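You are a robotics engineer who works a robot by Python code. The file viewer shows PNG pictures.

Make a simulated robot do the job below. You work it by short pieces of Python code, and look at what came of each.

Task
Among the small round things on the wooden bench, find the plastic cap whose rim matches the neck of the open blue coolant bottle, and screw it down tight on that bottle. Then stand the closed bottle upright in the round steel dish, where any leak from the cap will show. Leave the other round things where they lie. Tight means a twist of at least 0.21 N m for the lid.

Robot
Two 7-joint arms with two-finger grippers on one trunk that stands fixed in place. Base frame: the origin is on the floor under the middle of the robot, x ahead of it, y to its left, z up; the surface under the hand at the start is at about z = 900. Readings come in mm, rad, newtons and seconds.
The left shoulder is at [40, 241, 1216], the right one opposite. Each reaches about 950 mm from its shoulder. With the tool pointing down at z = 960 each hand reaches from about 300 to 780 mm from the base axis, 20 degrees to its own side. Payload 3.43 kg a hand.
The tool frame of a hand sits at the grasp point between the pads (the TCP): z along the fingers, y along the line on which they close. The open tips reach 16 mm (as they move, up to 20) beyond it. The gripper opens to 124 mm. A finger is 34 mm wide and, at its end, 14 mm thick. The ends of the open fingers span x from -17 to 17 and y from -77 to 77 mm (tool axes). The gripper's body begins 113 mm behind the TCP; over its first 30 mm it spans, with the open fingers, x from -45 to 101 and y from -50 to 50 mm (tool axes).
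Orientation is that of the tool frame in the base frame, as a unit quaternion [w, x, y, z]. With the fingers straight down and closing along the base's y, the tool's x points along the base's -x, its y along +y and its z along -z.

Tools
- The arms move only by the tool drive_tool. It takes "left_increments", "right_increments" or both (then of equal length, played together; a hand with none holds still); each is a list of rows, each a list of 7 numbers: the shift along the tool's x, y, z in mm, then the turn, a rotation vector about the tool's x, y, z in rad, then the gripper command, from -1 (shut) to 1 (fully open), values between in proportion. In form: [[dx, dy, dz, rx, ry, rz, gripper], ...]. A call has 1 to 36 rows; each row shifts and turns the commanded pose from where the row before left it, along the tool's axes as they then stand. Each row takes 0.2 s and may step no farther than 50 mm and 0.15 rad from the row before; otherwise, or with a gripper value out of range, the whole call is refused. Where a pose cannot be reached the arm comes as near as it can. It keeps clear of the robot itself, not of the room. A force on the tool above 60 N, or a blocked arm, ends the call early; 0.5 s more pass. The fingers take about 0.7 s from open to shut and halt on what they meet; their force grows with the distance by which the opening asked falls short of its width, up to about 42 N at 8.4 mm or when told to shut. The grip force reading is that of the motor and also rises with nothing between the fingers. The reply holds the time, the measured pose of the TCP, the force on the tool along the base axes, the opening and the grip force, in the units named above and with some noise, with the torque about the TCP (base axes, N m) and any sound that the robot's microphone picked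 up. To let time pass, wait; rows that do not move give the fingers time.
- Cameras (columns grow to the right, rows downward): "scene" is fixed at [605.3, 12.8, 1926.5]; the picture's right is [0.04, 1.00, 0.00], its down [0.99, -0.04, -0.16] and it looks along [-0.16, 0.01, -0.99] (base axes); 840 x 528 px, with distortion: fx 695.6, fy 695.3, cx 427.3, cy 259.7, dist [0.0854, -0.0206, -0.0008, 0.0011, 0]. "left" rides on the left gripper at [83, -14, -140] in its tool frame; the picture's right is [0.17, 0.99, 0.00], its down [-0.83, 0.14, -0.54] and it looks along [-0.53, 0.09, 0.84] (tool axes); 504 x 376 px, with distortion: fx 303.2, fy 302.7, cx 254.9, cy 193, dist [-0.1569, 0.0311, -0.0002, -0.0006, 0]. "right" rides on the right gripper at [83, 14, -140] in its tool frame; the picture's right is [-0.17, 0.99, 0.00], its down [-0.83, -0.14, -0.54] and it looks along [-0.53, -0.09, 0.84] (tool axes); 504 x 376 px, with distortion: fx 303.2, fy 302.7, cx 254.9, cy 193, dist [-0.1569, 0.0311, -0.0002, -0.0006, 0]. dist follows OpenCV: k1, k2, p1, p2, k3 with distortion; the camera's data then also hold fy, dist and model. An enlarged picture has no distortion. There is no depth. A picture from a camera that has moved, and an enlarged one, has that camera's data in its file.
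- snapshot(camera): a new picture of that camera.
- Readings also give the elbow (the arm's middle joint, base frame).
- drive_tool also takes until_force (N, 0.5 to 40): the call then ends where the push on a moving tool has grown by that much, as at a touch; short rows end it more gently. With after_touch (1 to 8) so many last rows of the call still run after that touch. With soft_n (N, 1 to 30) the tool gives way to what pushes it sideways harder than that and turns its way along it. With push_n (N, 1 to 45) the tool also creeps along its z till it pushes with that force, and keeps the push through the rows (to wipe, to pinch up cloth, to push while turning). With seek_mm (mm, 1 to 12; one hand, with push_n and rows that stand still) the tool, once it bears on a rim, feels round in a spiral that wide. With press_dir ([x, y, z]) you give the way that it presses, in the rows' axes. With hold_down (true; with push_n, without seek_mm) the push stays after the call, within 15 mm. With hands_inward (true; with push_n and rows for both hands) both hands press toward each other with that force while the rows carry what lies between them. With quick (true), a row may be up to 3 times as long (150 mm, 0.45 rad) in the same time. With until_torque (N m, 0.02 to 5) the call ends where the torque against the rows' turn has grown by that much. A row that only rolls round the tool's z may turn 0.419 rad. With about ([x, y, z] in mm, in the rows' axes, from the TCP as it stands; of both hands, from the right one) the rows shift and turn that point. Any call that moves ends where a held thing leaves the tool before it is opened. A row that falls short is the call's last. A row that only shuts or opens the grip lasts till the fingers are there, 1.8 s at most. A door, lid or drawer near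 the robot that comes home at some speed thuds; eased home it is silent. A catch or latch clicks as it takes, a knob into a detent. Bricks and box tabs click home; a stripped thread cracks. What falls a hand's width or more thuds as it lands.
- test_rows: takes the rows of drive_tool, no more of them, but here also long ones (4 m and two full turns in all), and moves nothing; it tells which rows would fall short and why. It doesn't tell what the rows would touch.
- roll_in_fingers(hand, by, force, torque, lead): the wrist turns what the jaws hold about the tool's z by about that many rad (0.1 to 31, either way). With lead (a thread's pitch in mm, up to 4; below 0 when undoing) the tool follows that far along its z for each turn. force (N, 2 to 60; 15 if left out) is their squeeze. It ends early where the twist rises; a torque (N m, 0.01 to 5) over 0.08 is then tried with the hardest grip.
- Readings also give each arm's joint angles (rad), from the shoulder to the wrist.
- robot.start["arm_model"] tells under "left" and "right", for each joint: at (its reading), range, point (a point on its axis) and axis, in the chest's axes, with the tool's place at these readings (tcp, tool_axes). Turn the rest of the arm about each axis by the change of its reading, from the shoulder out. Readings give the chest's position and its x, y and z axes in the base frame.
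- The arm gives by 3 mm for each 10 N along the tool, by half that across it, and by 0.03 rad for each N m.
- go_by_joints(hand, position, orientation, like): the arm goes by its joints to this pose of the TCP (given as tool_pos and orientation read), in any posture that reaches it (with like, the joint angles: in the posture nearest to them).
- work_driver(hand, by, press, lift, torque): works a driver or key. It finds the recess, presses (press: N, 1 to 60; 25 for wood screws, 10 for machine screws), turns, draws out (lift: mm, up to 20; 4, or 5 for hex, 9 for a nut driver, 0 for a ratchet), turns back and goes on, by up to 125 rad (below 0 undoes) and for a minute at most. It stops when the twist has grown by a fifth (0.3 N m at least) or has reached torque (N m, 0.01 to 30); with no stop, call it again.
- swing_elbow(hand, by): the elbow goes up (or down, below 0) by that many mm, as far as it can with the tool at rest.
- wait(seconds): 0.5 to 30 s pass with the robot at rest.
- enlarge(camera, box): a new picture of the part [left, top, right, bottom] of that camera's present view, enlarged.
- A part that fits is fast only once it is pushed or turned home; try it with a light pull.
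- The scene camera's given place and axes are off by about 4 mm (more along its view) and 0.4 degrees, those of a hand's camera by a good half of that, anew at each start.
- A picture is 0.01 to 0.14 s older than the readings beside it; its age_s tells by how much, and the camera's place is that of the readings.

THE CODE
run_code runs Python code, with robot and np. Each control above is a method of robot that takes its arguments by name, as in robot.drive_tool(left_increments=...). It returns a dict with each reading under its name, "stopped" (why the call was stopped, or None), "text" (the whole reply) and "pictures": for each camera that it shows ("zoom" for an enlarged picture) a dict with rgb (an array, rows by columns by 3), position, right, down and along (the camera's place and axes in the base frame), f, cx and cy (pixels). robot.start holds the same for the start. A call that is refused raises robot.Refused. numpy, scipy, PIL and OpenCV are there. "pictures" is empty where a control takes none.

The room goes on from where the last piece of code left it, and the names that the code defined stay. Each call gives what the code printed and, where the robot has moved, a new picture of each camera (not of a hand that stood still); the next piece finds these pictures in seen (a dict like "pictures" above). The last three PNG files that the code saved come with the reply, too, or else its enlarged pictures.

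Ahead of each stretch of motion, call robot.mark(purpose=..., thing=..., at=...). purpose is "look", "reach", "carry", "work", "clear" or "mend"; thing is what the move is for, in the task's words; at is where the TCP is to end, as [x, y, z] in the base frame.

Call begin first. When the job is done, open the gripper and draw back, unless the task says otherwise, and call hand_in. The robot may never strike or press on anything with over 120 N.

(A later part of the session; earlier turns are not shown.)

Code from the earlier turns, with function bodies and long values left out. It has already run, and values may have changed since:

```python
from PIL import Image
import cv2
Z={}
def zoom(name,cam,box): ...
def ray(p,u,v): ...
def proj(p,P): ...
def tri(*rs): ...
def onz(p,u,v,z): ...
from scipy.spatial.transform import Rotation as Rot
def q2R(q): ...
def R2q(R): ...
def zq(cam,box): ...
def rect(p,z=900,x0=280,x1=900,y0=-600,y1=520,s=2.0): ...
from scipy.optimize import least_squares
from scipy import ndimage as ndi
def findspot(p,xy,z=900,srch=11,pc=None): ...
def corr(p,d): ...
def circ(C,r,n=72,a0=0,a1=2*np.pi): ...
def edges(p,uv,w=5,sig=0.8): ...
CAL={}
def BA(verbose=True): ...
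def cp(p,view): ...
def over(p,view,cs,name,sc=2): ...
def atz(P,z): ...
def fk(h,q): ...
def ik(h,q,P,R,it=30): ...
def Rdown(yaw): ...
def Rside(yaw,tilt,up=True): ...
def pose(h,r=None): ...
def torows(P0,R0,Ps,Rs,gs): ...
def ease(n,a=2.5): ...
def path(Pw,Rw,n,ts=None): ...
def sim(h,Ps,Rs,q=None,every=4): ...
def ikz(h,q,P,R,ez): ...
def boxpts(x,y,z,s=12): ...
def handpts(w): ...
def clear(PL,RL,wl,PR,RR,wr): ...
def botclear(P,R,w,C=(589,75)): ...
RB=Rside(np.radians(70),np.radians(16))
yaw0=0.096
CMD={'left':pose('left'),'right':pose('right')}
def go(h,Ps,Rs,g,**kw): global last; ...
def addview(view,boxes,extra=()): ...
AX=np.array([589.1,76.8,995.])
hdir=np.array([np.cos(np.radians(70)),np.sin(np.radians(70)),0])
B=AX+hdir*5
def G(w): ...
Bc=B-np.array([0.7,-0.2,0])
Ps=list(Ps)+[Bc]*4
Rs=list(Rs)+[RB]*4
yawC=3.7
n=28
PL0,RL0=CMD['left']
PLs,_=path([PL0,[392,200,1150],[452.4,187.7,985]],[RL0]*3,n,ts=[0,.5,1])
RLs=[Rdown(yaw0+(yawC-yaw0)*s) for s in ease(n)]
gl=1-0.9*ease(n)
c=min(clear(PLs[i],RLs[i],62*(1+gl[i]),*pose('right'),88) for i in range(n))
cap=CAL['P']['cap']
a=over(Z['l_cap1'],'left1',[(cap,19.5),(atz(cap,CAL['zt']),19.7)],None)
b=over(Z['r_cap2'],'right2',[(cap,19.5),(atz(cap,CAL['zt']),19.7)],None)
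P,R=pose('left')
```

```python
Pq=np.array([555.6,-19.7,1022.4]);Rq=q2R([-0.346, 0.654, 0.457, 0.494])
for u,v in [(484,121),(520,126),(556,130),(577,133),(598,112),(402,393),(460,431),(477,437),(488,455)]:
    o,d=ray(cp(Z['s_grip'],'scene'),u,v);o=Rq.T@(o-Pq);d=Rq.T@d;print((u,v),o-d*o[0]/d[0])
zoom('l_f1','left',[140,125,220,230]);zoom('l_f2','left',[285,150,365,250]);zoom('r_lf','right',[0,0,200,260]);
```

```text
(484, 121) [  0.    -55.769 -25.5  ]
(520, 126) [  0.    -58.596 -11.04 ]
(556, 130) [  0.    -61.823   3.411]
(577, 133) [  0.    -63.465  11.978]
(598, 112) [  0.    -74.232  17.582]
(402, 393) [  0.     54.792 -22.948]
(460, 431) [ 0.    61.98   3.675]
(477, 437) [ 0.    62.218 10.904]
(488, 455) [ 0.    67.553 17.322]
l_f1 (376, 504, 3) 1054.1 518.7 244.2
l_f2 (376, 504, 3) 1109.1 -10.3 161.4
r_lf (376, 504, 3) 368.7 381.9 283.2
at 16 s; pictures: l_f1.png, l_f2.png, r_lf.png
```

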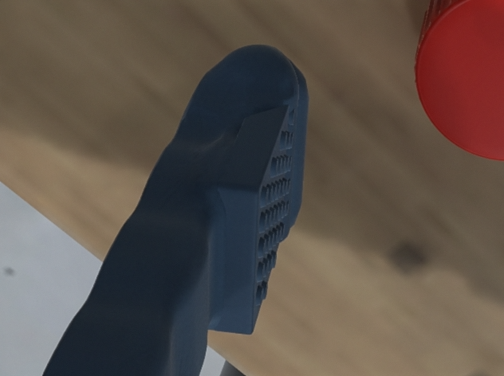

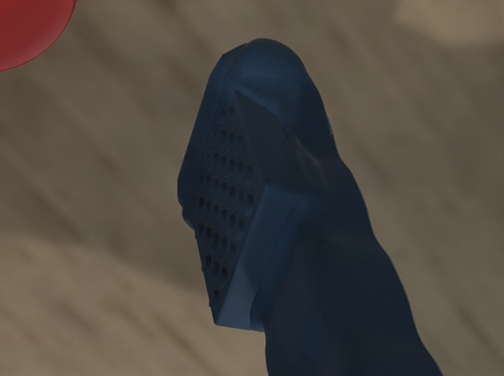

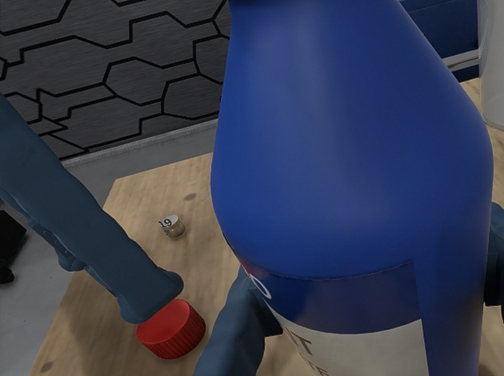

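```python
Pc=np.array([451.5,186.3,925.])
robot.mark(purpose='reach',thing='plastic cap',at=[452,186,925])
Ps,Rs=path([CMD['left'][0],Pc],[Rdown(yawC)]*2,6)
Ps=list(Ps)+[Pc]*4;Rs=list(Rs)+[Rdown(yawC)]*4
go('left',Ps,Rs,G([68,68,68,68,64,58,50,40,30,30]))
zoom('l_cap2','left',[190,150,320,290]);zoom('r_cap3','right',[30,170,160,280]);
```

```text
time_s: 18.4
left_tool_pos: [452.4, 186.7, 924.4]
left_orientation: [0.001, 0.961, 0.276, 0.001]
left_contact_force: [0.6, -0.2, -0.8]
left_mean force: [0.12, 0.01, -0.12]
left_moment: [0.02, -0.01, 0.01]
left_width: 39.7
left_finger_force: 34.1
left_joint angles: [1.194, 0.794, -1.25, 2.049, -2.529, 2.142, 1.011]
left_elbow: [304.5, 480.5, 1120.4]
right_tool_pos: [590.2, 81.3, 996.0]
right_orientation: [-0.345, 0.654, 0.458, 0.493]
right_contact_force: [0.2, -0.4, 0.0]
right_mean force: [0.53, -0.36, 0.21]
right_moment: [0.04, -0.01, -0.04]
right_width: 88.2
right_finger_force: 39.2
right_joint angles: [1.244, 0.607, -1.553, 1.719, -1.391, 0.204, -0.592]
right_elbow: [343.6, -421.6, 1112.5]
left joints allow a turn about the tool's z of: [4.363, -2.269]
chest position: [0.8, -0.5, 1216.2]
chest axes: [[1.0, 0.0, 0.0], [0.0, 1.0, 0.0], [0.0, 0.0, 1.0]]
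meas-cmd [ 0.9  0.4 -0.6] [-0.001 -0.002  0.001]
l_cap2 (376, 504, 3) 797.1 251.5 114.4
r_cap3 (376, 504, 3) 931.8 785.2 77.5
at 18 s; pictures: scene, left, l_cap2.png, r_cap3.png
```

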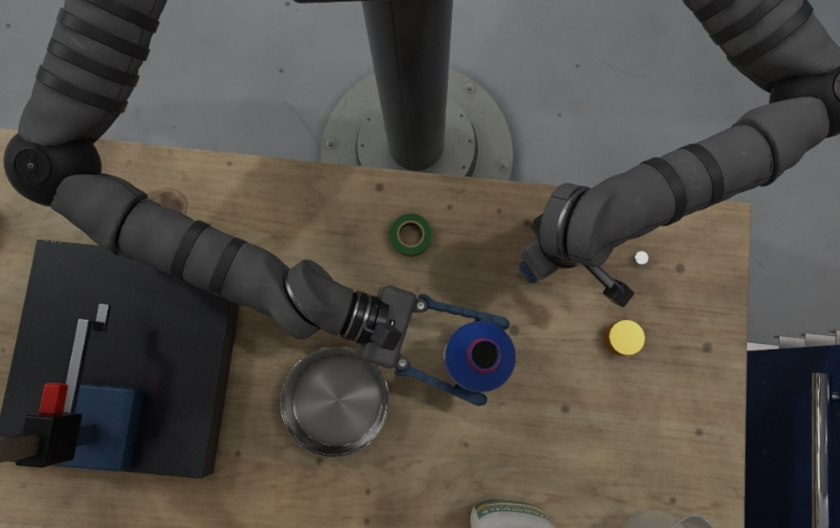

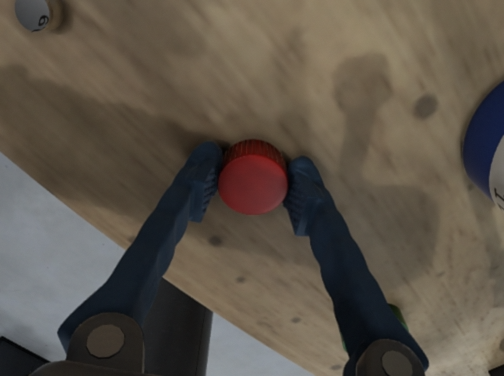

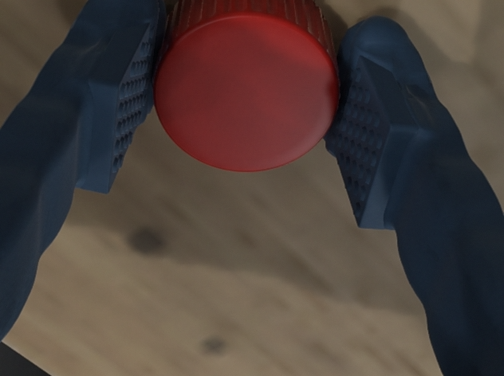

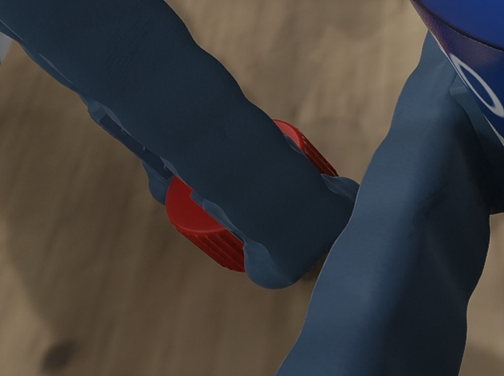

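```python
addview('left2',[[160,210,330,340],[350,60,490,160]]);BA()
zoom('l_cap2','left',[200,130,305,222])
P,R=pose('left');cap=CAL['P']['cap'];print('cap in tool',R.T@(cap-P))
over(Z['l_cap2'],'left2',[(cap,19.5),(atz(cap,CAL['zt']),19.7)],'o1.png')
yawN=6.05;n=19
Hov=np.array([589,75.5,1180.])
Pw=[CMD['left'][0],[458,182,1040],[500,148,1160],[545,111,1186],Hov]
PLs,_=path(Pw,[R]*5,n)
RLs=[Rdown(yawC+(yawN-yawC)*s) for s in ease(n)]
print([round(clear(PLs[i],RLs[i],40,*pose('right'),88)) for i in range(n)],[round(botclear(PLs[i],RLs[i],40)) for i in range(n)])
sim('left',PLs,RLs,every=3)
rows=torows(*CMD['left'],PLs,RLs,G(30));print(np.abs(np.array(rows)).max(0))
print(robot.test_rows(left_increments=rows)['text'])
```

```text
left2 2 [-0.3  0.4] 4.1
left2 3 [-0.4  0.3] 3.5
left2 4 [-0.5  0.2] 5.1
left2 10 [-0.1  0.6] 7.4
scene 7 0.34
scene dish 0.41
right0 dish 0.39
cost 32.84237856615556 zt 901.7707178798688 0.6289951689665636
scene [-1.717  0.983 -2.136] [-1.292 -4.066 -2.195] sd [0.964 1.33  0.949] [1.267 0.955 1.13 ]
left [ 0.255  0.146 -4.797] [ 4.648  0.92  -3.434] sd [0.464 0.526 0.673] [1.071 1.335 1.31 ]
right [ 0.992  0.641 -1.082] [-2.851  4.625  3.41 ] sd [0.394 0.419 0.663] [0.91  0.807 1.162]
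left0 [ 0.224  0.017 -0.054] [ 0.476  0.709 -0.445]
left1 [-0.391 -0.021 -0.121] [-0.043 -1.053 -0.35 ]
left2 [0.153 0.009 0.117] [0.031 0.408 0.436]
right0 [-0.039 -0.008  0.406] [-1.58   0.163  1.039]
right1 [ 0.236  0.241 -0.272] [ 0.579  0.919 -1.655]
right2 [-0.158 -0.207 -0.126] [ 0.536 -0.596  0.854]
scene [-0.  0. -0.] [-0. -0. -0.]
cap [452.001 186.286 923.2  ] [0.333 0.342 0.791]
neck [ 588.449   75.589 1124.701] [0.447 0.375 0.7  ]
dish [ 639.187 -121.595  912.184] [0.541 0.483 0.873]
l_cap2 (376, 504, 3) 1226.4 261.8 258.0
cap in tool [-0.56   0.136  1.2  ]
[54, 53, 53, 54, 60, 66, 67, 75, 87, 103, 116, 104, 89, 75, 67, 62, 57, 51, 49] [75, 75, 76, 75, 71, 72, 82, 80, 86, 87, 83, 76, 70, 60, 51, 43, 41, 38, 37]
0 [452. 186. 930.] [ 1.2   0.79 -1.24  2.05 -2.53  2.16  1.03] 0.0 [ 303.  482. 1125.]
3 [454. 185. 988.] [ 1.28  0.77 -1.16  2.05 -2.53  2.34  1.31] 0.0 [ 314.  476. 1147.]
6 [ 460.  181. 1053.] [ 1.39  0.73 -1.1   2.   -2.57  2.53  1.61] 0.0 [ 330.  464. 1176.]
9 [ 478.  166. 1120.] [ 1.53  0.64 -1.09  1.86 -2.63  2.72  1.88] 0.0 [ 351.  438. 1218.]
12 [ 508.  141. 1168.] [ 1.64  0.52 -1.11  1.66 -2.73  2.85  2.13] 0.0 [ 369.  401. 1254.]
15 [ 558.  101. 1186.] [ 1.7   0.36 -1.14  1.39 -2.83  2.86  2.42] 0.0 [ 389.  342. 1273.]
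18 [ 589.   75. 1180.] [ 1.7   0.25 -1.14  1.21 -2.86  2.81  2.64] 0.0 [ 398.  304. 1274.]
[22.341  7.074 22.841  0.     0.     0.142  0.516]
every row is in reach
at 18 s; pictures: scene, l_cap2.png, o1.png
```

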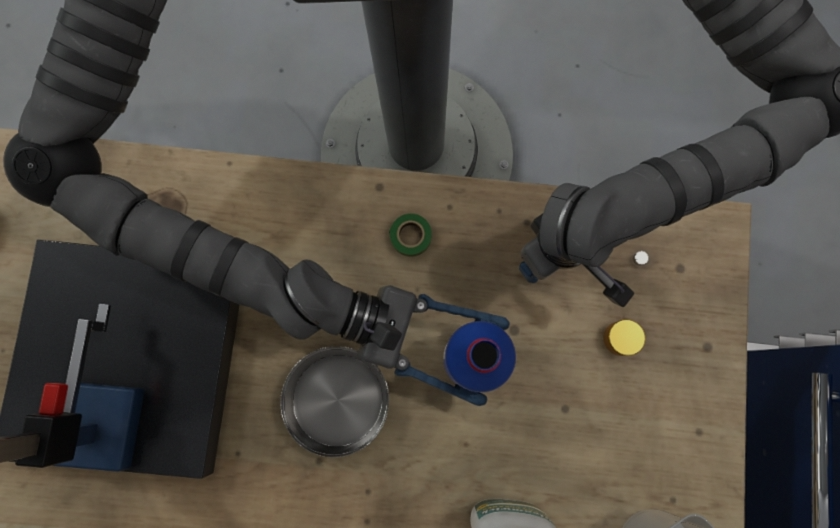

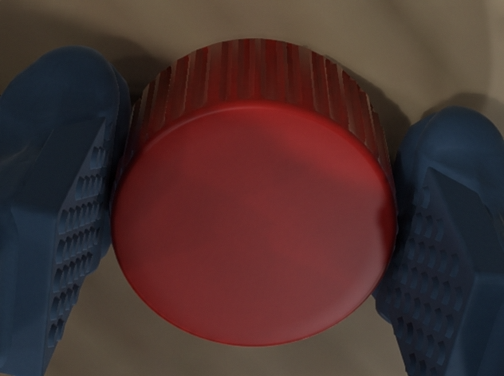

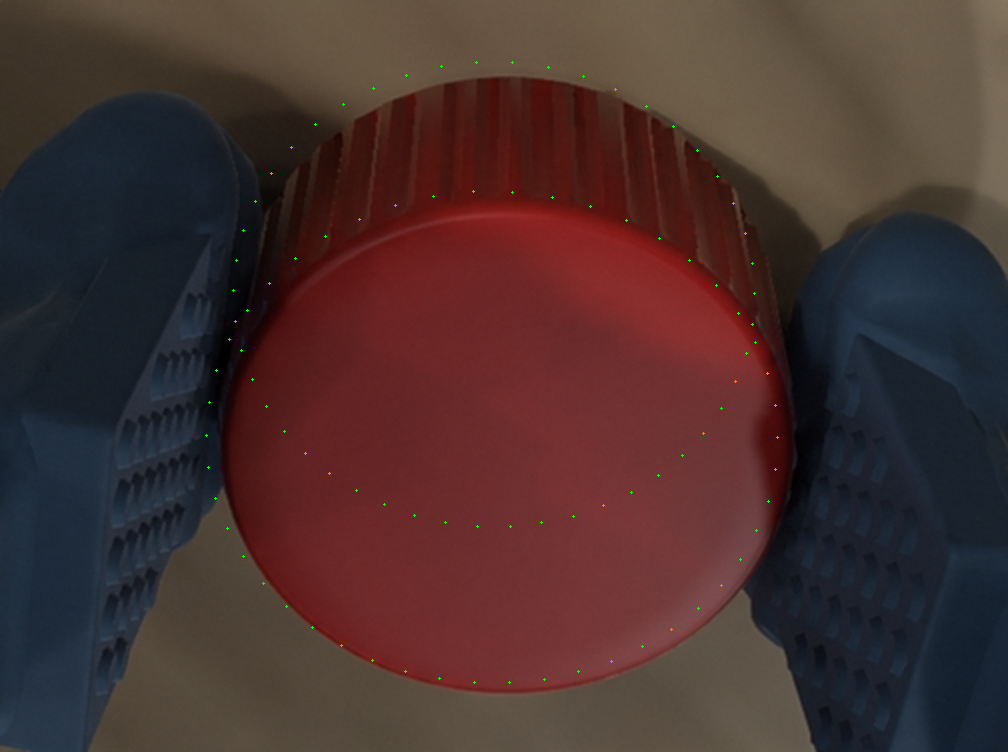

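```python
robot.mark(purpose='carry',thing='plastic cap',at=[589,75.5,1135])
go('left',PLs,RLs,G(30))
zoom('l_cap3','left',[200,130,305,222]);zoom('l_neck3','left',[200,90,305,182]);
```

```text
time_s: 22.7
left_tool_pos: [588.2, 75.6, 1180.2]
left_orientation: [0.001, 0.115, 0.993, -0.001]
left_contact_force: [0.3, -0.7, -0.2]
left_moment: [0.01, 0.02, 0.01]
left_width: 39.7
left_finger_force: 37.7
left_joint angles: [1.798, 0.283, -1.328, 1.208, -2.452, 2.501, 2.896]
left_elbow: [386.0, 315.4, 1303.6]
right_tool_pos: [590.2, 81.4, 996.0]
right_orientation: [-0.345, 0.654, 0.458, 0.493]
right_contact_force: [0.0, -0.9, 0.2]
right_moment: [-0.06, 0.03, -0.02]
right_width: 88.2
right_finger_force: 39.8
right_joint angles: [1.244, 0.606, -1.555, 1.719, -1.391, 0.204, -0.592]
right_elbow: [343.6, -421.6, 1112.5]
left joints allow a turn about the tool's z of: [6.109, -0.349]
chest position: [0.8, -0.5, 1216.2]
chest axes: [[1.0, 0.0, 0.0], [0.0, 1.0, 0.0], [0.0, 0.0, 1.0]]
meas-cmd [-0.8  0.1  0.2] [-0.002 -0.002  0.003]
l_cap3 (376, 504, 3) 1226.4 261.8 258.0
l_neck3 (376, 504, 3) 1205.8 261.5 420.2
at 23 s; pictures: scene, left, l_cap3.png, l_neck3.png
```

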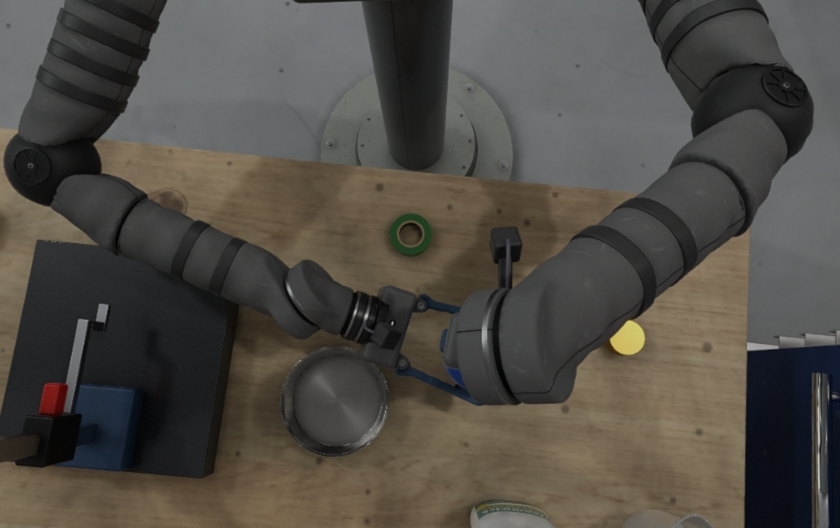

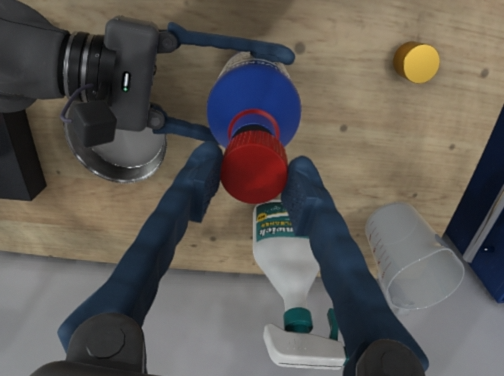

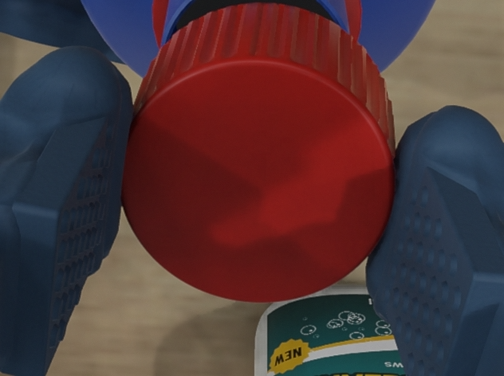

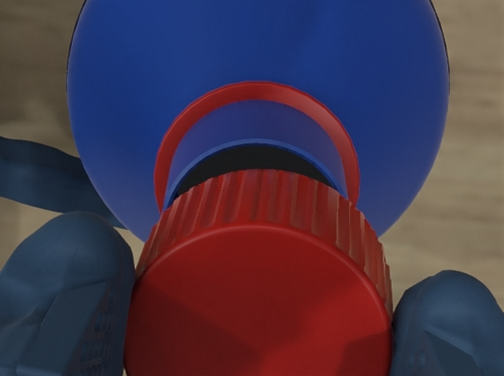

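```python
addview('left3',[[270,0,430,120],[300,80,460,200],[100,130,230,270],[400,0,504,200]]);BA()
zoom('l_both','left',[205,100,305,210])
def toolcam(p,view,P,R):
    q=corr(p,CAL['C']['left']);q['position']=R.T@(q['position']-P)
    for k in('right','down','along'):q[k]=R.T@q[k]
    return q
def nomtool(p):
    q=dict(p);s=robot.start['pictures']['left'];P,R=pose('left',robot.start)
    for k in('position','right','down','along'):q[k]=s[k]
    return toolcam(q,None,P,R)
im=np.hstack([cv2.resize(Z[k]['rgb'],None,fx=2,fy=2,interpolation=cv2.INTER_CUBIC) for k in('l_cap2','l_cap3')])
im=(255*(im/255.)**0.6).astype(np.uint8)
Image.fromarray(im).save('o1.png')
```

```text
left3 10 [ 1.8 -1.2] 7.4
left3 8 [ 0.4 -0.7] 5.0
left3 9 [ 1.3 -0.8] 5.5
left3 16 [ 0.5 -0.2] 4.1
left3 7 [ 0.3 -1.4] 7.0
left3 8 [ 0.  -0.9] 5.0
left3 9 [ 0.8 -1. ] 5.5
left3 10 [ 1.7 -1.2] 7.5
scene 7 0.35
scene dish 0.41
right0 dish 0.39
left1 4 0.38
cost 43.190436097879775 zt 901.6774314623941 0.5848822058567615
scene [-1.785  1.443 -2.917] [-0.801 -4.237 -2.077] sd [0.94  1.304 0.869] [1.226 0.943 1.001]
left [ 0.604  0.352 -5.532] [ 5.958  0.142 -2.291] sd [0.369 0.461 0.568] [0.867 1.09  1.104]
right [ 0.92   0.801 -1.424] [-2.75   4.74   3.451] sd [0.387 0.412 0.608] [0.9   0.8   1.082]
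left0 [0.149 0.072 0.125] [-0.348  0.908 -1.505]
left1 [-0.397  0.089 -0.193] [-0.131 -1.117 -0.609]
left2 [ 0.121 -0.007  0.102] [0.082 0.317 0.189]
left3 [ 0.119 -0.143 -0.102] [ 0.998 -0.123  1.743]
right0 [-0.167 -0.01   0.269] [-1.489 -0.182  1.018]
right1 [ 0.321  0.263 -0.22 ] [ 0.504  1.019 -1.608]
right2 [-0.107 -0.221 -0.065] [ 0.553 -0.319  0.843]
scene [-0.  0. -0.] [-0. -0. -0.]
cap [451.965 186.201 923.122] [0.298 0.303 0.757]
neck [ 588.608   75.43  1124.806] [0.42  0.317 0.672]
dish [ 639.27  -121.968  912.087] [0.489 0.412 0.843]
l_both (376, 504, 3) 1017.6 251.4 318.9
at 23 s; pictures: l_both.png
```

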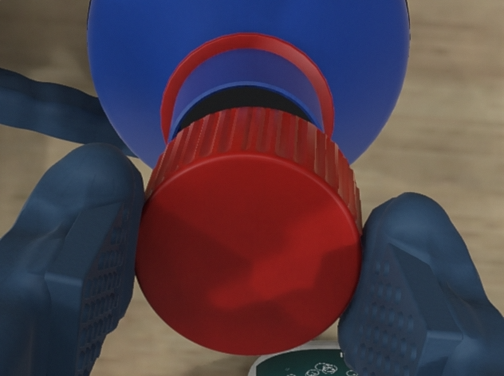

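View /workdir/runs/start0/o1.png

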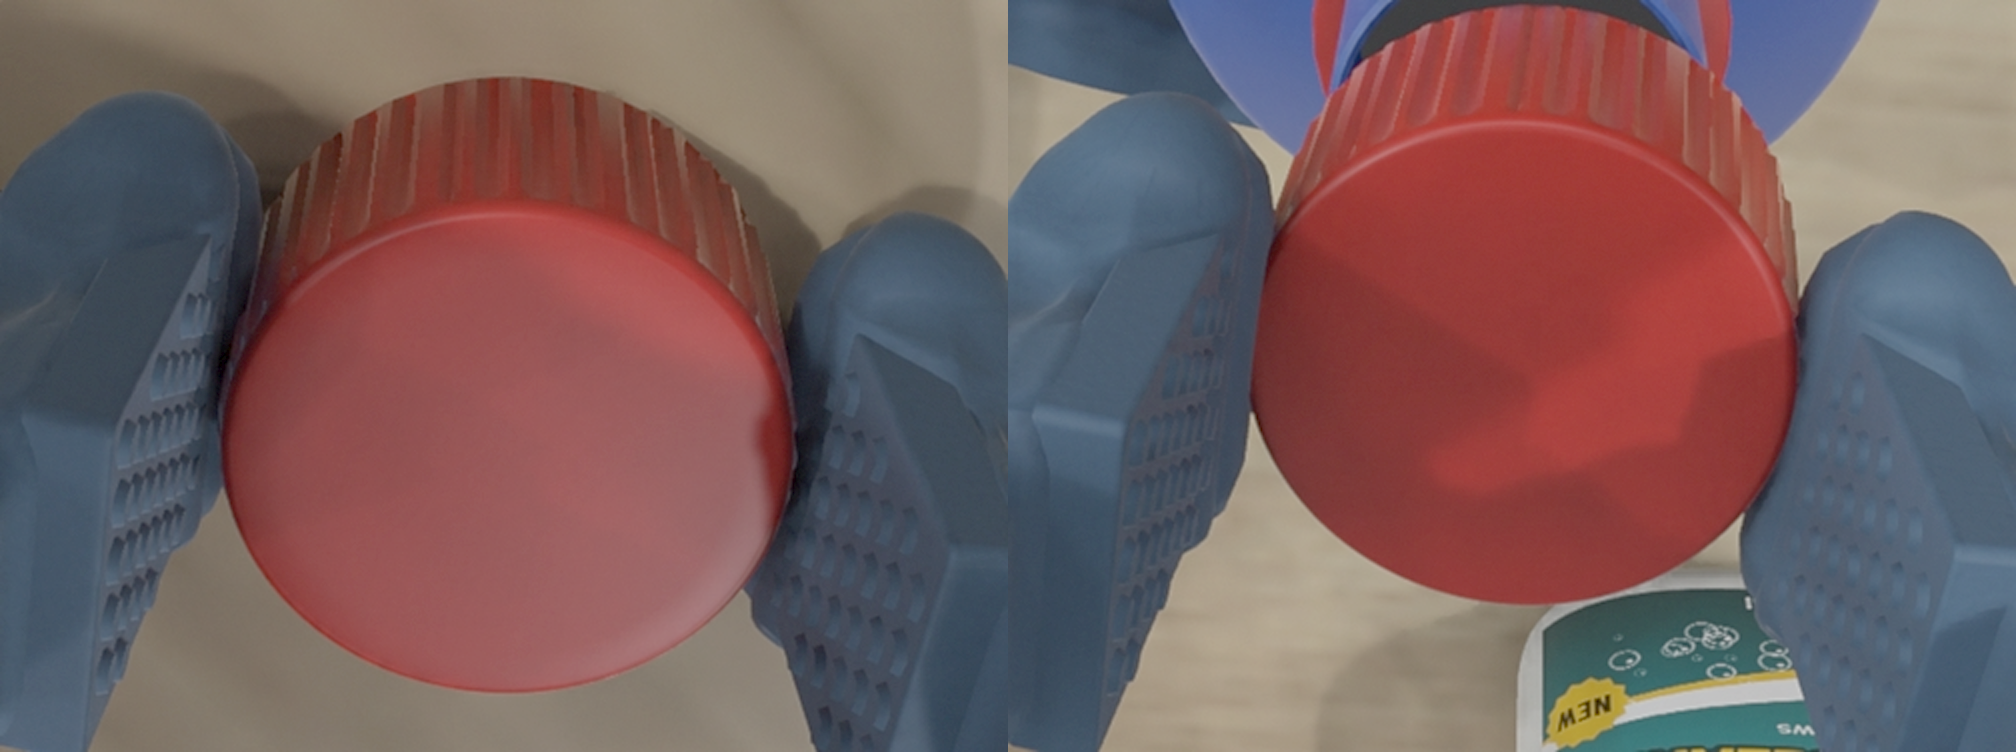

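```python
def capmodel(x,rt,rb,h,rh):
    Rc=Rot.from_rotvec([x[3],x[4],0]).as_matrix();C=np.array(x[:3]);d=np.radians
    return [circ([0,0,0.7],rt,40,d(85),d(260))@Rc.T+C,circ([0,0,h],rb,30,d(-55),d(40))@Rc.T+C,circ([0,0,0],rh,20,d(-45),d(30))@Rc.T+C]
def rededge(p,uv,w):
    im=p['rgb'].astype(float);g=ndi.gaussian_filter((im[...,0]-im[...,1])/(im.sum(2)+20),0.8)
    t=np.gradient(uv,axis=0); nn=np.c_[t[:,1],-t[:,0]]; nn/=np.linalg.norm(nn,axis=1)[:,None];s=np.arange(-w,w+.01,.25);out=[]
    for a,n in zip(uv,nn):
        pts=a+s[:,None]*n;v=ndi.map_coordinates(g,[pts[:,1],pts[:,0]],order=3,prefilter=False,mode='nearest');out.append(pts[np.abs(np.gradient(v)).argmax()])
    return np.array(out),nn
def fitcap(p,x0,dims,free):
    q=nomtool(p);v=np.r_[x0,dims].astype(float)
    for w in(10,5,3):
        m=capmodel(v[:5],*v[5:])[:2];E=[rededge(p,proj(q,a),w) for a in m]
        def f(y):
            u=v.copy();u[free]=y
            return np.concatenate([((proj(q,a)-e)*n).sum(1) for a,(e,n) in zip(capmodel(u[:5],*u[5:])[:2],E)])
        s=least_squares(f,v[free],loss='soft_l1',f_scale=.5);v[free]=s.x
    print(v,'rms',np.sqrt((s.fun**2).mean()),'sd',0.5*np.sqrt(np.diag(np.linalg.inv(s.jac.T@s.jac))))
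    return v
v2=fitcap(Z['l_cap2'],[-1,1,1.2,0,0],[19.5,19.8,21,18.5],[0,1,5,6])
v3=fitcap(Z['l_both'],[-1,1,11,0,0],v2[5:],[0,1,2])
v3=fitcap(Z['l_both'],v3[:5],v2[5:],[0,1,2,3,4])
v3b=fitcap(Z['l_cap3'],v3[:5],v2[5:],[0,1,2,3,4])
fitcap(Z['l_cap2'],v2[:5],v2[5:],[0,1,2,3,4])
N=CAL['P']['neck']+[0.85,-0.1,0]
over(Z['l_neck3'],'left3',[(N,17),(atz(N,1102),20),(atz(N,1052),44)],'o2.png');
```

```text
[-1.514 -1.23   1.2    0.     0.    19.825 20.289 21.    18.5  ] rms 0.6796964941875246 sd [0.052 0.02  0.038 0.051]
[ 1.336 -0.903  9.061  0.     0.    19.825 20.289 21.    18.5  ] rms 0.7492998949414414 sd [0.06  0.03  0.111]
[ 1.869 -1.457  8.776 -0.052 -0.026 19.825 20.289 21.    18.5  ] rms 0.6591305936232259 sd [0.307 0.072 0.173 0.007 0.017]
[ 1.698 -1.493  8.82  -0.059 -0.02  19.825 20.289 21.    18.5  ] rms 0.656449451414498 sd [0.239 0.056 0.135 0.005 0.013]
[-1.311 -1.217  1.147  0.003 -0.013 19.825 20.289 21.    18.5  ] rms 0.5318751800285525 sd [0.158 0.065 0.077 0.006 0.01 ]
at 23 s; pictures: o2.png
```

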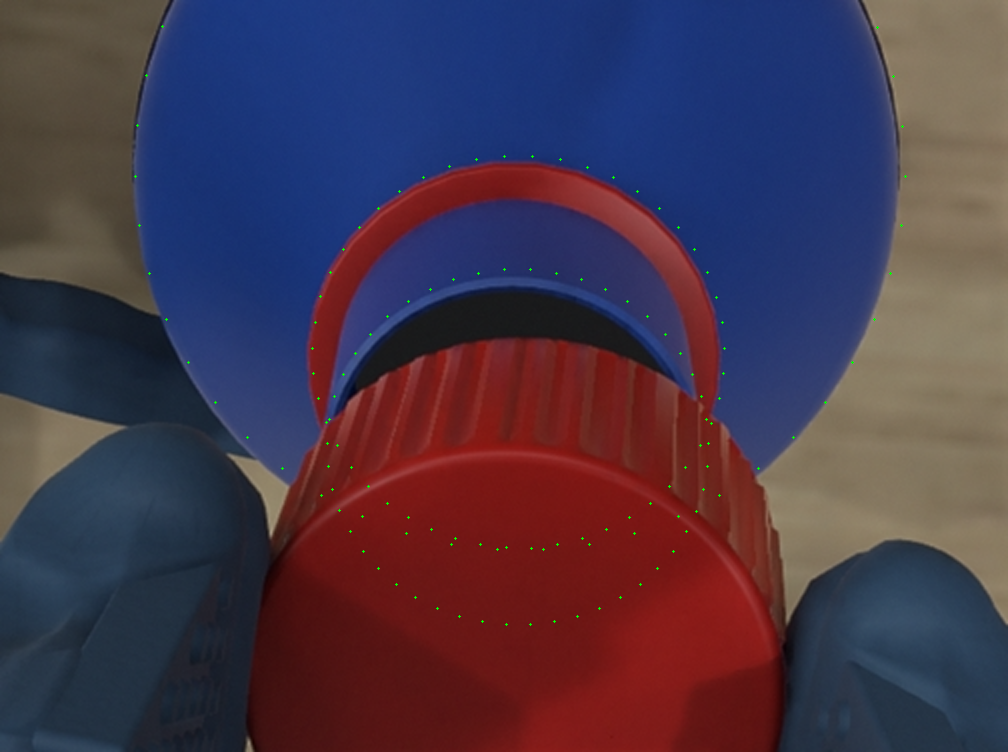

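View /workdir/runs/start0/o2.png

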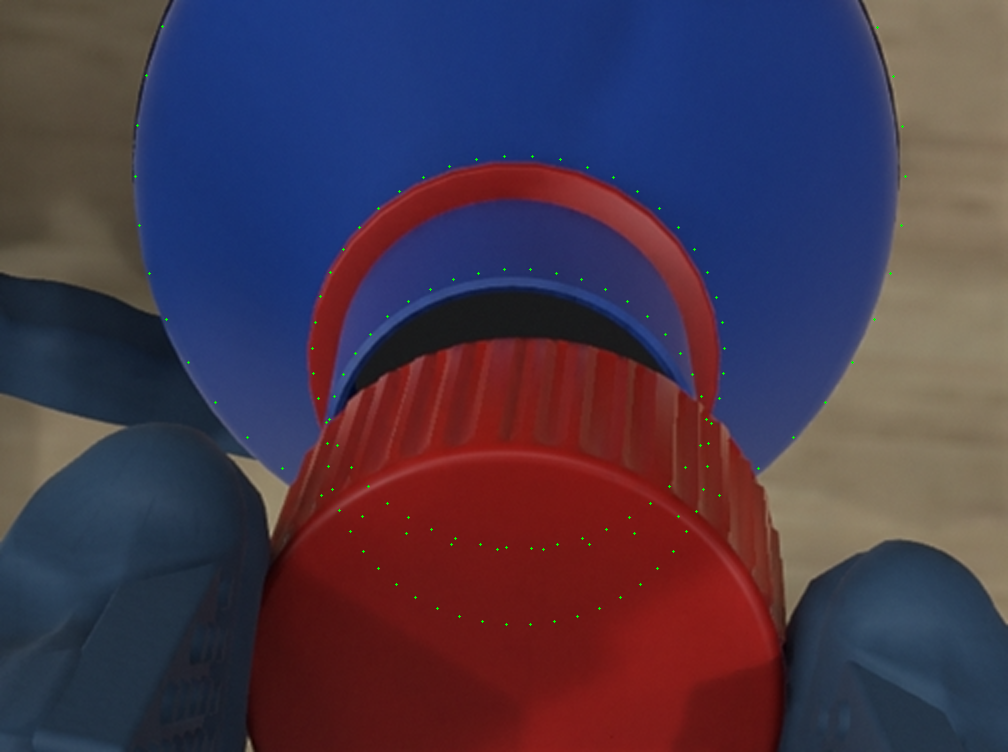

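```python
N=np.array([589.8,75.1,1124.8])
Rl=Rdown(yawN)@Rot.from_rotvec([0.05,0.008,0]).as_matrix()
mouth=np.array([1.3,-0.35,29.8])
Pt=N+[0,0,4]-Rl@mouth-np.array([-0.5,0.1,0]);print(Pt)
robot.mark(purpose='carry',thing='plastic cap',at=[float(Pt[0]),float(Pt[1]),1142.])
Ps,Rs=path([CMD['left'][0],Pt],[CMD['left'][1],Rl],4)
go('left',Ps,Rs,G(30))
zoom('l_both','left',[205,100,305,210])
v4=fitcap(Z['l_both'],v3[:5],v2[5:],[0,1,2,3,4])
P,R=pose('left');Rc=Rot.from_rotvec([v4[3],v4[4],0]).as_matrix()
print('mouth-neck',P+R@(v4[:3]+Rc@[0,0,21])-N,'axis',R@Rc[:,2])
over(Z['l_both'],'left4',[(N,17),(atz(N,1102),20)],'o2.png');
```

```text
[ 592.221   76.433 1158.534]
time_s: 23.9
left_tool_pos: [593.9, 77.3, 1157.1]
left_orientation: [-0.005, 0.117, 0.993, -0.023]
left_contact_force: [0.0, 0.1, 0.6]
left_moment: [0.05, -0.01, 0.04]
left_width: 39.7
left_finger_force: 37.1
left_joint angles: [1.737, 0.302, -1.288, 1.223, -2.443, 2.461, 2.918]
left_elbow: [393.4, 320.8, 1282.5]
right_tool_pos: [590.2, 81.4, 996.0]
right_orientation: [-0.345, 0.654, 0.458, 0.493]
right_contact_force: [0.2, 0.2, -0.8]
right_moment: [0.0, 0.03, -0.02]
right_width: 88.2
right_finger_force: 39.5
right_joint angles: [1.243, 0.606, -1.553, 1.719, -1.391, 0.204, -0.593]
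right_elbow: [343.6, -421.6, 1112.5]
left joints allow a turn about the tool's z of: [6.109, -0.349]
chest position: [0.8, -0.5, 1216.2]
chest axes: [[1.0, 0.0, 0.0], [0.0, 1.0, 0.0], [0.0, 0.0, 1.0]]
meas-cmd [ 1.679  0.867 -1.434] [ 0.002 -0.004 -0.001]
l_both (376, 504, 3) 1017.6 251.4 318.9
[ 2.049 -1.388  8.832 -0.042 -0.044 19.825 20.289 21.    18.5  ] rms 0.5935277583203848 sd [0.408 0.086 0.252 0.007 0.021]
mouth-neck [2.422 0.64  2.569] axis [ 0.037 -0.014 -0.999]
at 24 s; pictures: scene, left, l_both.png, o2.png
```

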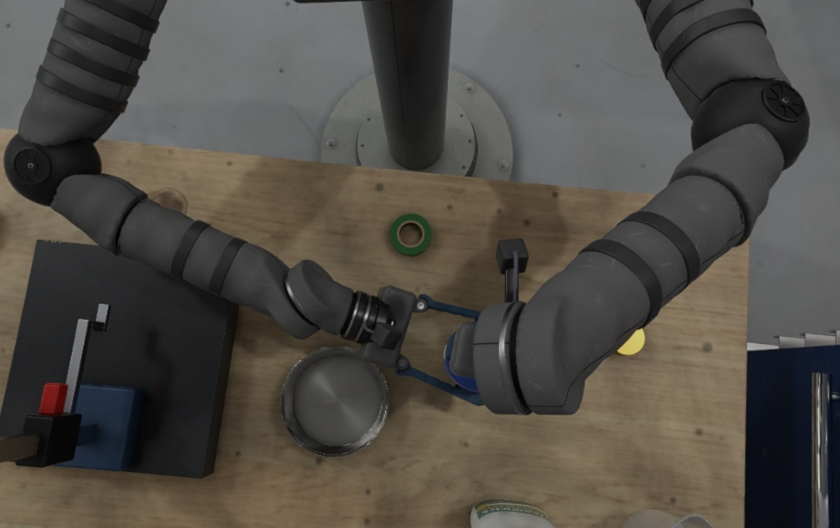

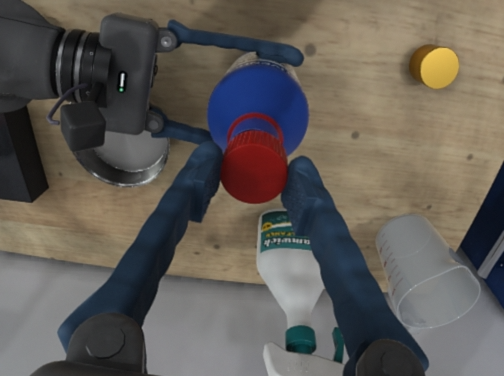

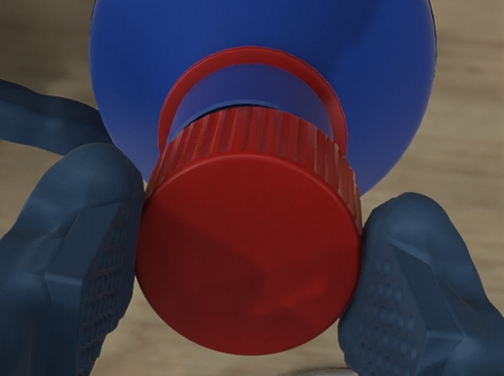

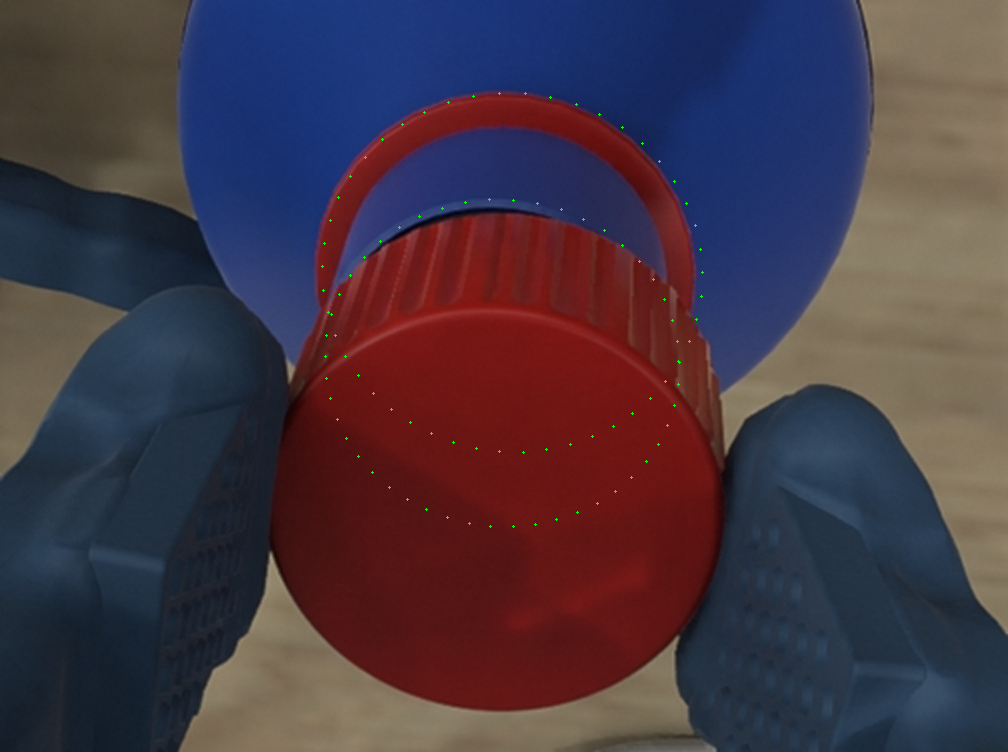

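```python
want=pose('left')[0]+[-2.3,-1.1,0]
Pt=CMD['left'][0]+[-1.8,-0.9,-0.5]
go('left',[Pt,Pt+[0,0,-0.5]],[Rl]*2,G(30))
err=pose('left')[0]-want;print('err',err)
if np.hypot(*err[:2])<0.9:
    Pt=CMD['left'][0]-np.r_[err[:2]*0.7,0]
    go('left',[Pt+[0,0,-1.5*k] for k in range(1,15)],[Rl]*14,G(30),until_force=4)
zoom('l_both','left',[205,100,305,210])
over(Z['l_both'],'left4',[(N,17),(atz(N,1102),20)],'o2.png');
```

```text
time_s: 24.6
left_tool_pos: [591.2, 76.3, 1157.2]
left_orientation: [-0.005, 0.117, 0.993, -0.023]
left_contact_force: [-0.2, -0.4, -1.0]
left_moment: [0.0, -0.01, 0.0]
left_width: 39.7
left_finger_force: 37.5
left_joint angles: [1.731, 0.305, -1.285, 1.237, -2.445, 2.461, 2.929]
left_elbow: [391.2, 323.5, 1281.8]
right_tool_pos: [590.2, 81.4, 996.0]
right_orientation: [-0.345, 0.654, 0.458, 0.493]
right_contact_force: [0.7, 0.6, 0.3]
right_moment: [0.04, -0.03, -0.06]
right_width: 88.2
right_finger_force: 39.3
right_joint angles: [1.243, 0.606, -1.553, 1.719, -1.391, 0.204, -0.593]
right_elbow: [343.6, -421.6, 1112.5]
left joints allow a turn about the tool's z of: [6.109, -0.349]
chest position: [0.8, -0.5, 1216.2]
chest axes: [[1.0, 0.0, 0.0], [0.0, 1.0, 0.0], [0.0, 0.0, 1.0]]
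meas-cmd [ 0.779  0.767 -0.334] [ 0.002 -0.004 -0.001]
err [-0.4  0.1  0.1]
time_s: 28.1
left_tool_pos: [591.0, 76.4, 1139.4]
left_orientation: [-0.007, 0.116, 0.993, -0.028]
left_contact_force: [1.0, 0.4, 1.6]
left_moment: [-0.07, 0.04, -0.01]
left_width: 39.7
left_finger_force: 37.5
left_joint angles: [1.688, 0.321, -1.265, 1.269, -2.449, 2.433, 2.957]
left_elbow: [393.7, 327.7, 1267.3]
right_tool_pos: [589.6, 81.9, 995.2]
right_orientation: [-0.345, 0.655, 0.458, 0.493]
right_contact_force: [-0.4, 0.0, 1.8]
right_moment: [-0.08, 0.05, 0.0]
right_width: 88.2
right_finger_force: 39.1
right_joint angles: [1.25, 0.604, -1.562, 1.719, -1.396, 0.201, -0.581]
right_elbow: [342.3, -424.3, 1114.1]
left joints allow a turn about the tool's z of: [6.109, -0.175]
chest position: [0.8, -0.5, 1216.2]
chest axes: [[1.0, 0.0, 0.0], [0.0, 1.0, 0.0], [0.0, 0.0, 1.0]]
stopped in row 14 (left hand): the force on the tool changed by as much as was asked; the commanded pose now lies on the row's line, as far along as the tool got
meas-cmd [0.299 0.937 2.866] [-0.007  0.001  0.001]
l_both (376, 504, 3) 1017.6 251.4 318.9
at 28 s; pictures: scene, left, l_both.png, o2.png
```

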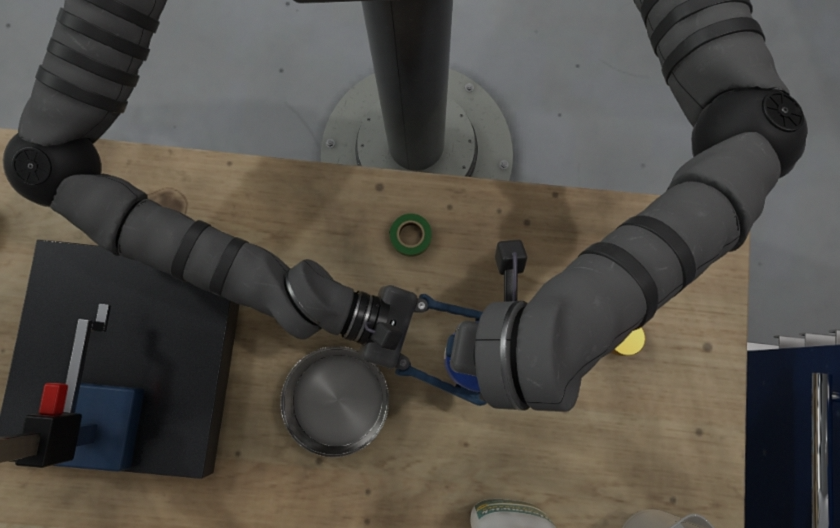

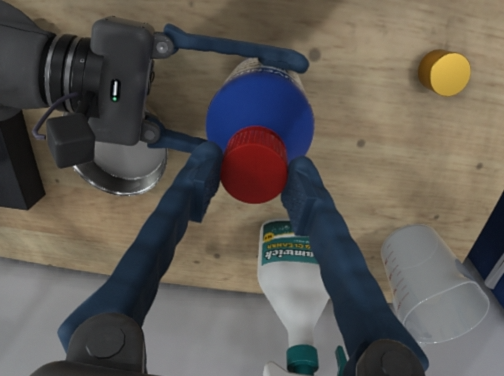

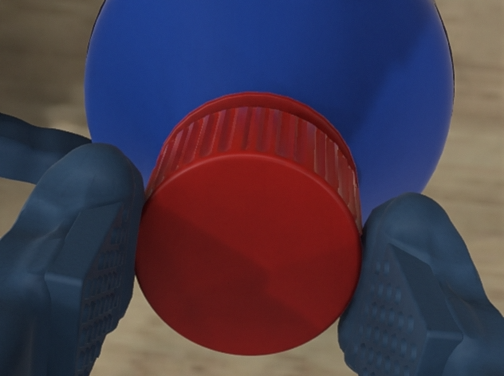

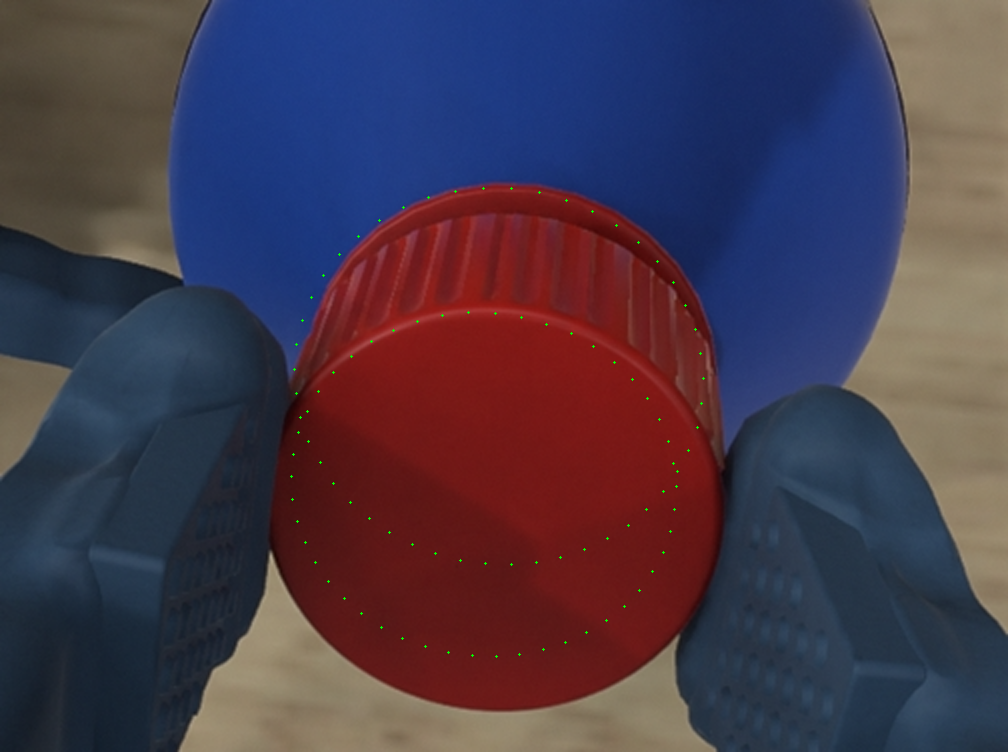

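```python
P,R=pose('left')
print('cam in tool now',R.T@(Z['l_both']['position']-P),R.T@Z['l_both']['right'])
q=nomtool(Z['l_both']);print(q['position'],q['right'],q['along'],proj(q,[0,0,9]))
print('left2',Z['l_cap2']['position'],q2R([0.001, 0.961, 0.276, 0.001]).T@(Z['l_cap2']['position']-[452.4,186.7,924.4]))
v5=fitcap(Z['l_both'],v3[:5],v2[5:],[0,1,2])
pc=cp(Z['l_both'],'left5')
print('top centre',onz(pc,*proj(q,v4[:3])[0],1130.6),'mouth',onz(pc,*proj(q,mouth)[0],1109.6))
s=seen['left'];qq=nomtool(s)
for uv in[(105,341),(396,365)]:
    o,d=ray(qq,*uv);print('pivot',o+d*(10-o[0])/d[0])
```

```text
cam in tool now [  82.355  -13.087 -139.273] [ 0.164  0.987 -0.001]
[  86.037  -14.728 -144.34 ] [0.167 0.986 0.001] [-0.529  0.089  0.844] [[252.938 269.383]]
left2 [ 515.2  241.1 1063.3] [  82.286  -12.442 -138.819]
[ 1.511 -1.4    9.276 -0.052 -0.026 19.825 20.289 21.    18.5  ] rms 0.7064282930960781 sd [0.052 0.025 0.092]
top centre [ 589.274   76.56  1130.6  ] mouth [ 589.798   76.272 1109.6  ]
pivot [  10.     -40.881 -104.262]
pivot [  10.      39.116 -104.115]
at 28 s; pictures: none, as the robot has not moved
```

```python
CMD['left']=(np.array([CMD['left'][0][0],CMD['left'][0][1],1139.3]),Rl)
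yawS=5.98;Pg=np.array([588.6,75.5,1132.5])
robot.mark(purpose='mend',thing='plastic cap',at=[588.7,76,1132.5])
P0=CMD['left'][0]
Ps,Rs=path([P0,Pg],[Rl,Rdown(yawS)],3)
go('left',[P0]+list(Ps)+[Pg]*3,[Rl]+list(Rs)+[Rdown(yawS)]*3,G([50,50,50,50,50,30,30]))
zoom('l_both','left',[205,110,305,220])
v5=fitcap(Z['l_both'],[-0.5,-1,2,0,0],v2[5:],[0,1,2])
```

```text
time_s: 31.1
left_tool_pos: [589.0, 76.6, 1132.5]
left_orientation: [0.0, 0.151, 0.988, -0.001]
left_contact_force: [1.0, -0.1, -0.3]
left_mean force: [0.47, 0.19, 0.05]
left_moment: [0.02, 0.0, -0.03]
left_width: 39.7
left_finger_force: 40.3
left_joint angles: [1.702, 0.314, -1.309, 1.297, -2.459, 2.426, 2.915]
left_elbow: [396.0, 324.7, 1269.1]
right_tool_pos: [589.8, 81.8, 995.1]
right_orientation: [-0.344, 0.656, 0.458, 0.492]
right_contact_force: [0.0, 0.3, 1.1]
right_mean force: [-0.18, 0.4, 0.6]
right_moment: [-0.08, 0.02, -0.04]
right_width: 88.2
right_finger_force: 39.8
right_joint angles: [1.253, 0.604, -1.564, 1.719, -1.398, 0.201, -0.576]
right_elbow: [342.5, -422.6, 1117.5]
left joints allow a turn about the tool's z of: [6.109, -0.349]
chest position: [0.8, -0.4, 1216.2]
chest axes: [[1.0, 0.0, 0.0], [0.0, 1.0, 0.0], [0.0, 0.0, 1.0]]
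meas-cmd [0.4 1.1 0. ] [-0.002  0.    -0.   ]
l_both (376, 504, 3) 1021.3 251.4 284.5
[-1.223 -1.269  2.498  0.     0.    19.825 20.289 21.    18.5  ] rms 0.5052866503971962 sd [0.05  0.022 0.083]
at 31 s; pictures: scene, left, l_both.png
```

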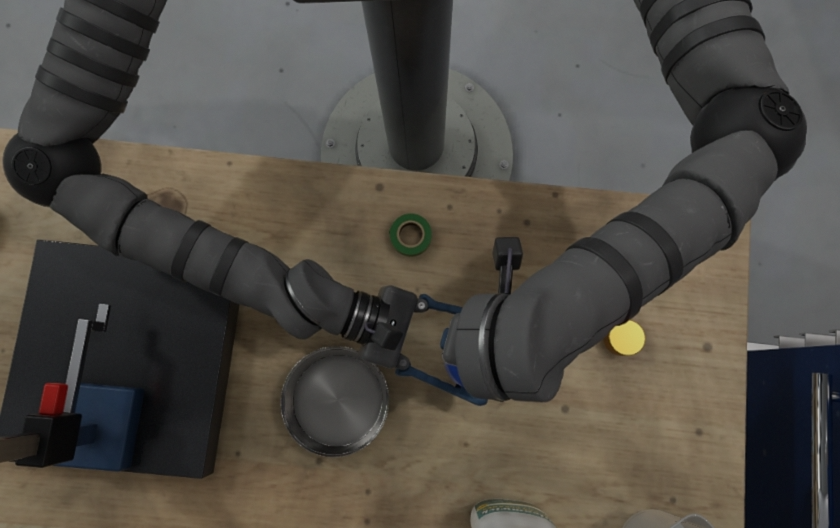

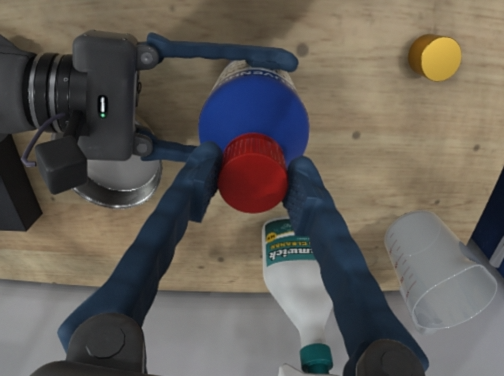

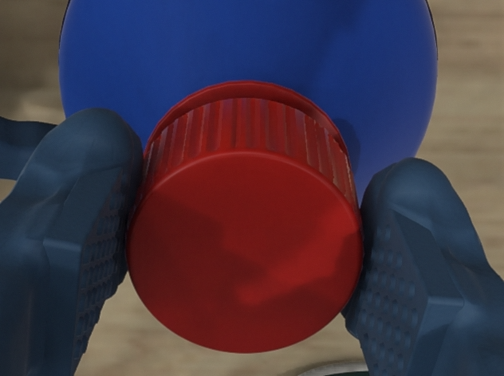

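```python
robot.mark(purpose='work',thing='plastic cap',at=[589,76.5,1129])
g=float(G(30))
steps=[0.12,0.22]+[0.3]*11+[0.22,0.18]+[0.15]*11
print(sum(steps))
last=robot.drive_tool(left_increments=[[0,0,0,0,0,s,g] for s in steps],push_n=5,until_torque=0.14)
print(last['text'])
def yawof(R): return np.arctan2(-R[1,0],-R[0,0])
print('turned',(yawS-yawof(pose('left')[1]))%(2*np.pi))
zoom('l_both','left',[205,110,305,220]);
```

```text
5.6899999999999995
time_s: 35.5
left_tool_pos: [589.6, 75.9, 1128.9]
left_orientation: [-0.001, 0.708, -0.706, 0.001]
left_contact_force: [-1.4, 0.7, 0.3]
left_moment: [-0.01, 0.09, -0.19]
left_width: 39.7
left_finger_force: 40.4
left_joint angles: [1.984, 0.323, -1.791, 1.304, -1.81, 1.95, -1.26]
left_elbow: [372.7, 330.6, 1350.2]
right_tool_pos: [589.6, 81.7, 995.1]
right_orientation: [-0.345, 0.655, 0.459, 0.491]
right_contact_force: [2.5, -1.0, -0.1]
right_moment: [-0.04, 0.03, 0.27]
right_width: 88.2
right_finger_force: 39.3
right_joint angles: [1.246, 0.604, -1.553, 1.717, -1.391, 0.211, -0.595]
right_elbow: [337.7, -425.0, 1111.3]
left joints allow a turn about the tool's z of: [1.745, -4.712]
chest position: [0.8, -0.5, 1216.2]
chest axes: [[1.0, -0.0001, 0.0], [0.0001, 1.0, 0.0], [0.0, 0.0, 1.0]]
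stopped in row 20 (left hand): the torque grew by the amount asked; the commanded pose is now the measured one
turned 4.406374826436955
l_both (376, 504, 3) 1021.3 251.4 284.5
at 35 s; pictures: scene, left, l_both.png
```

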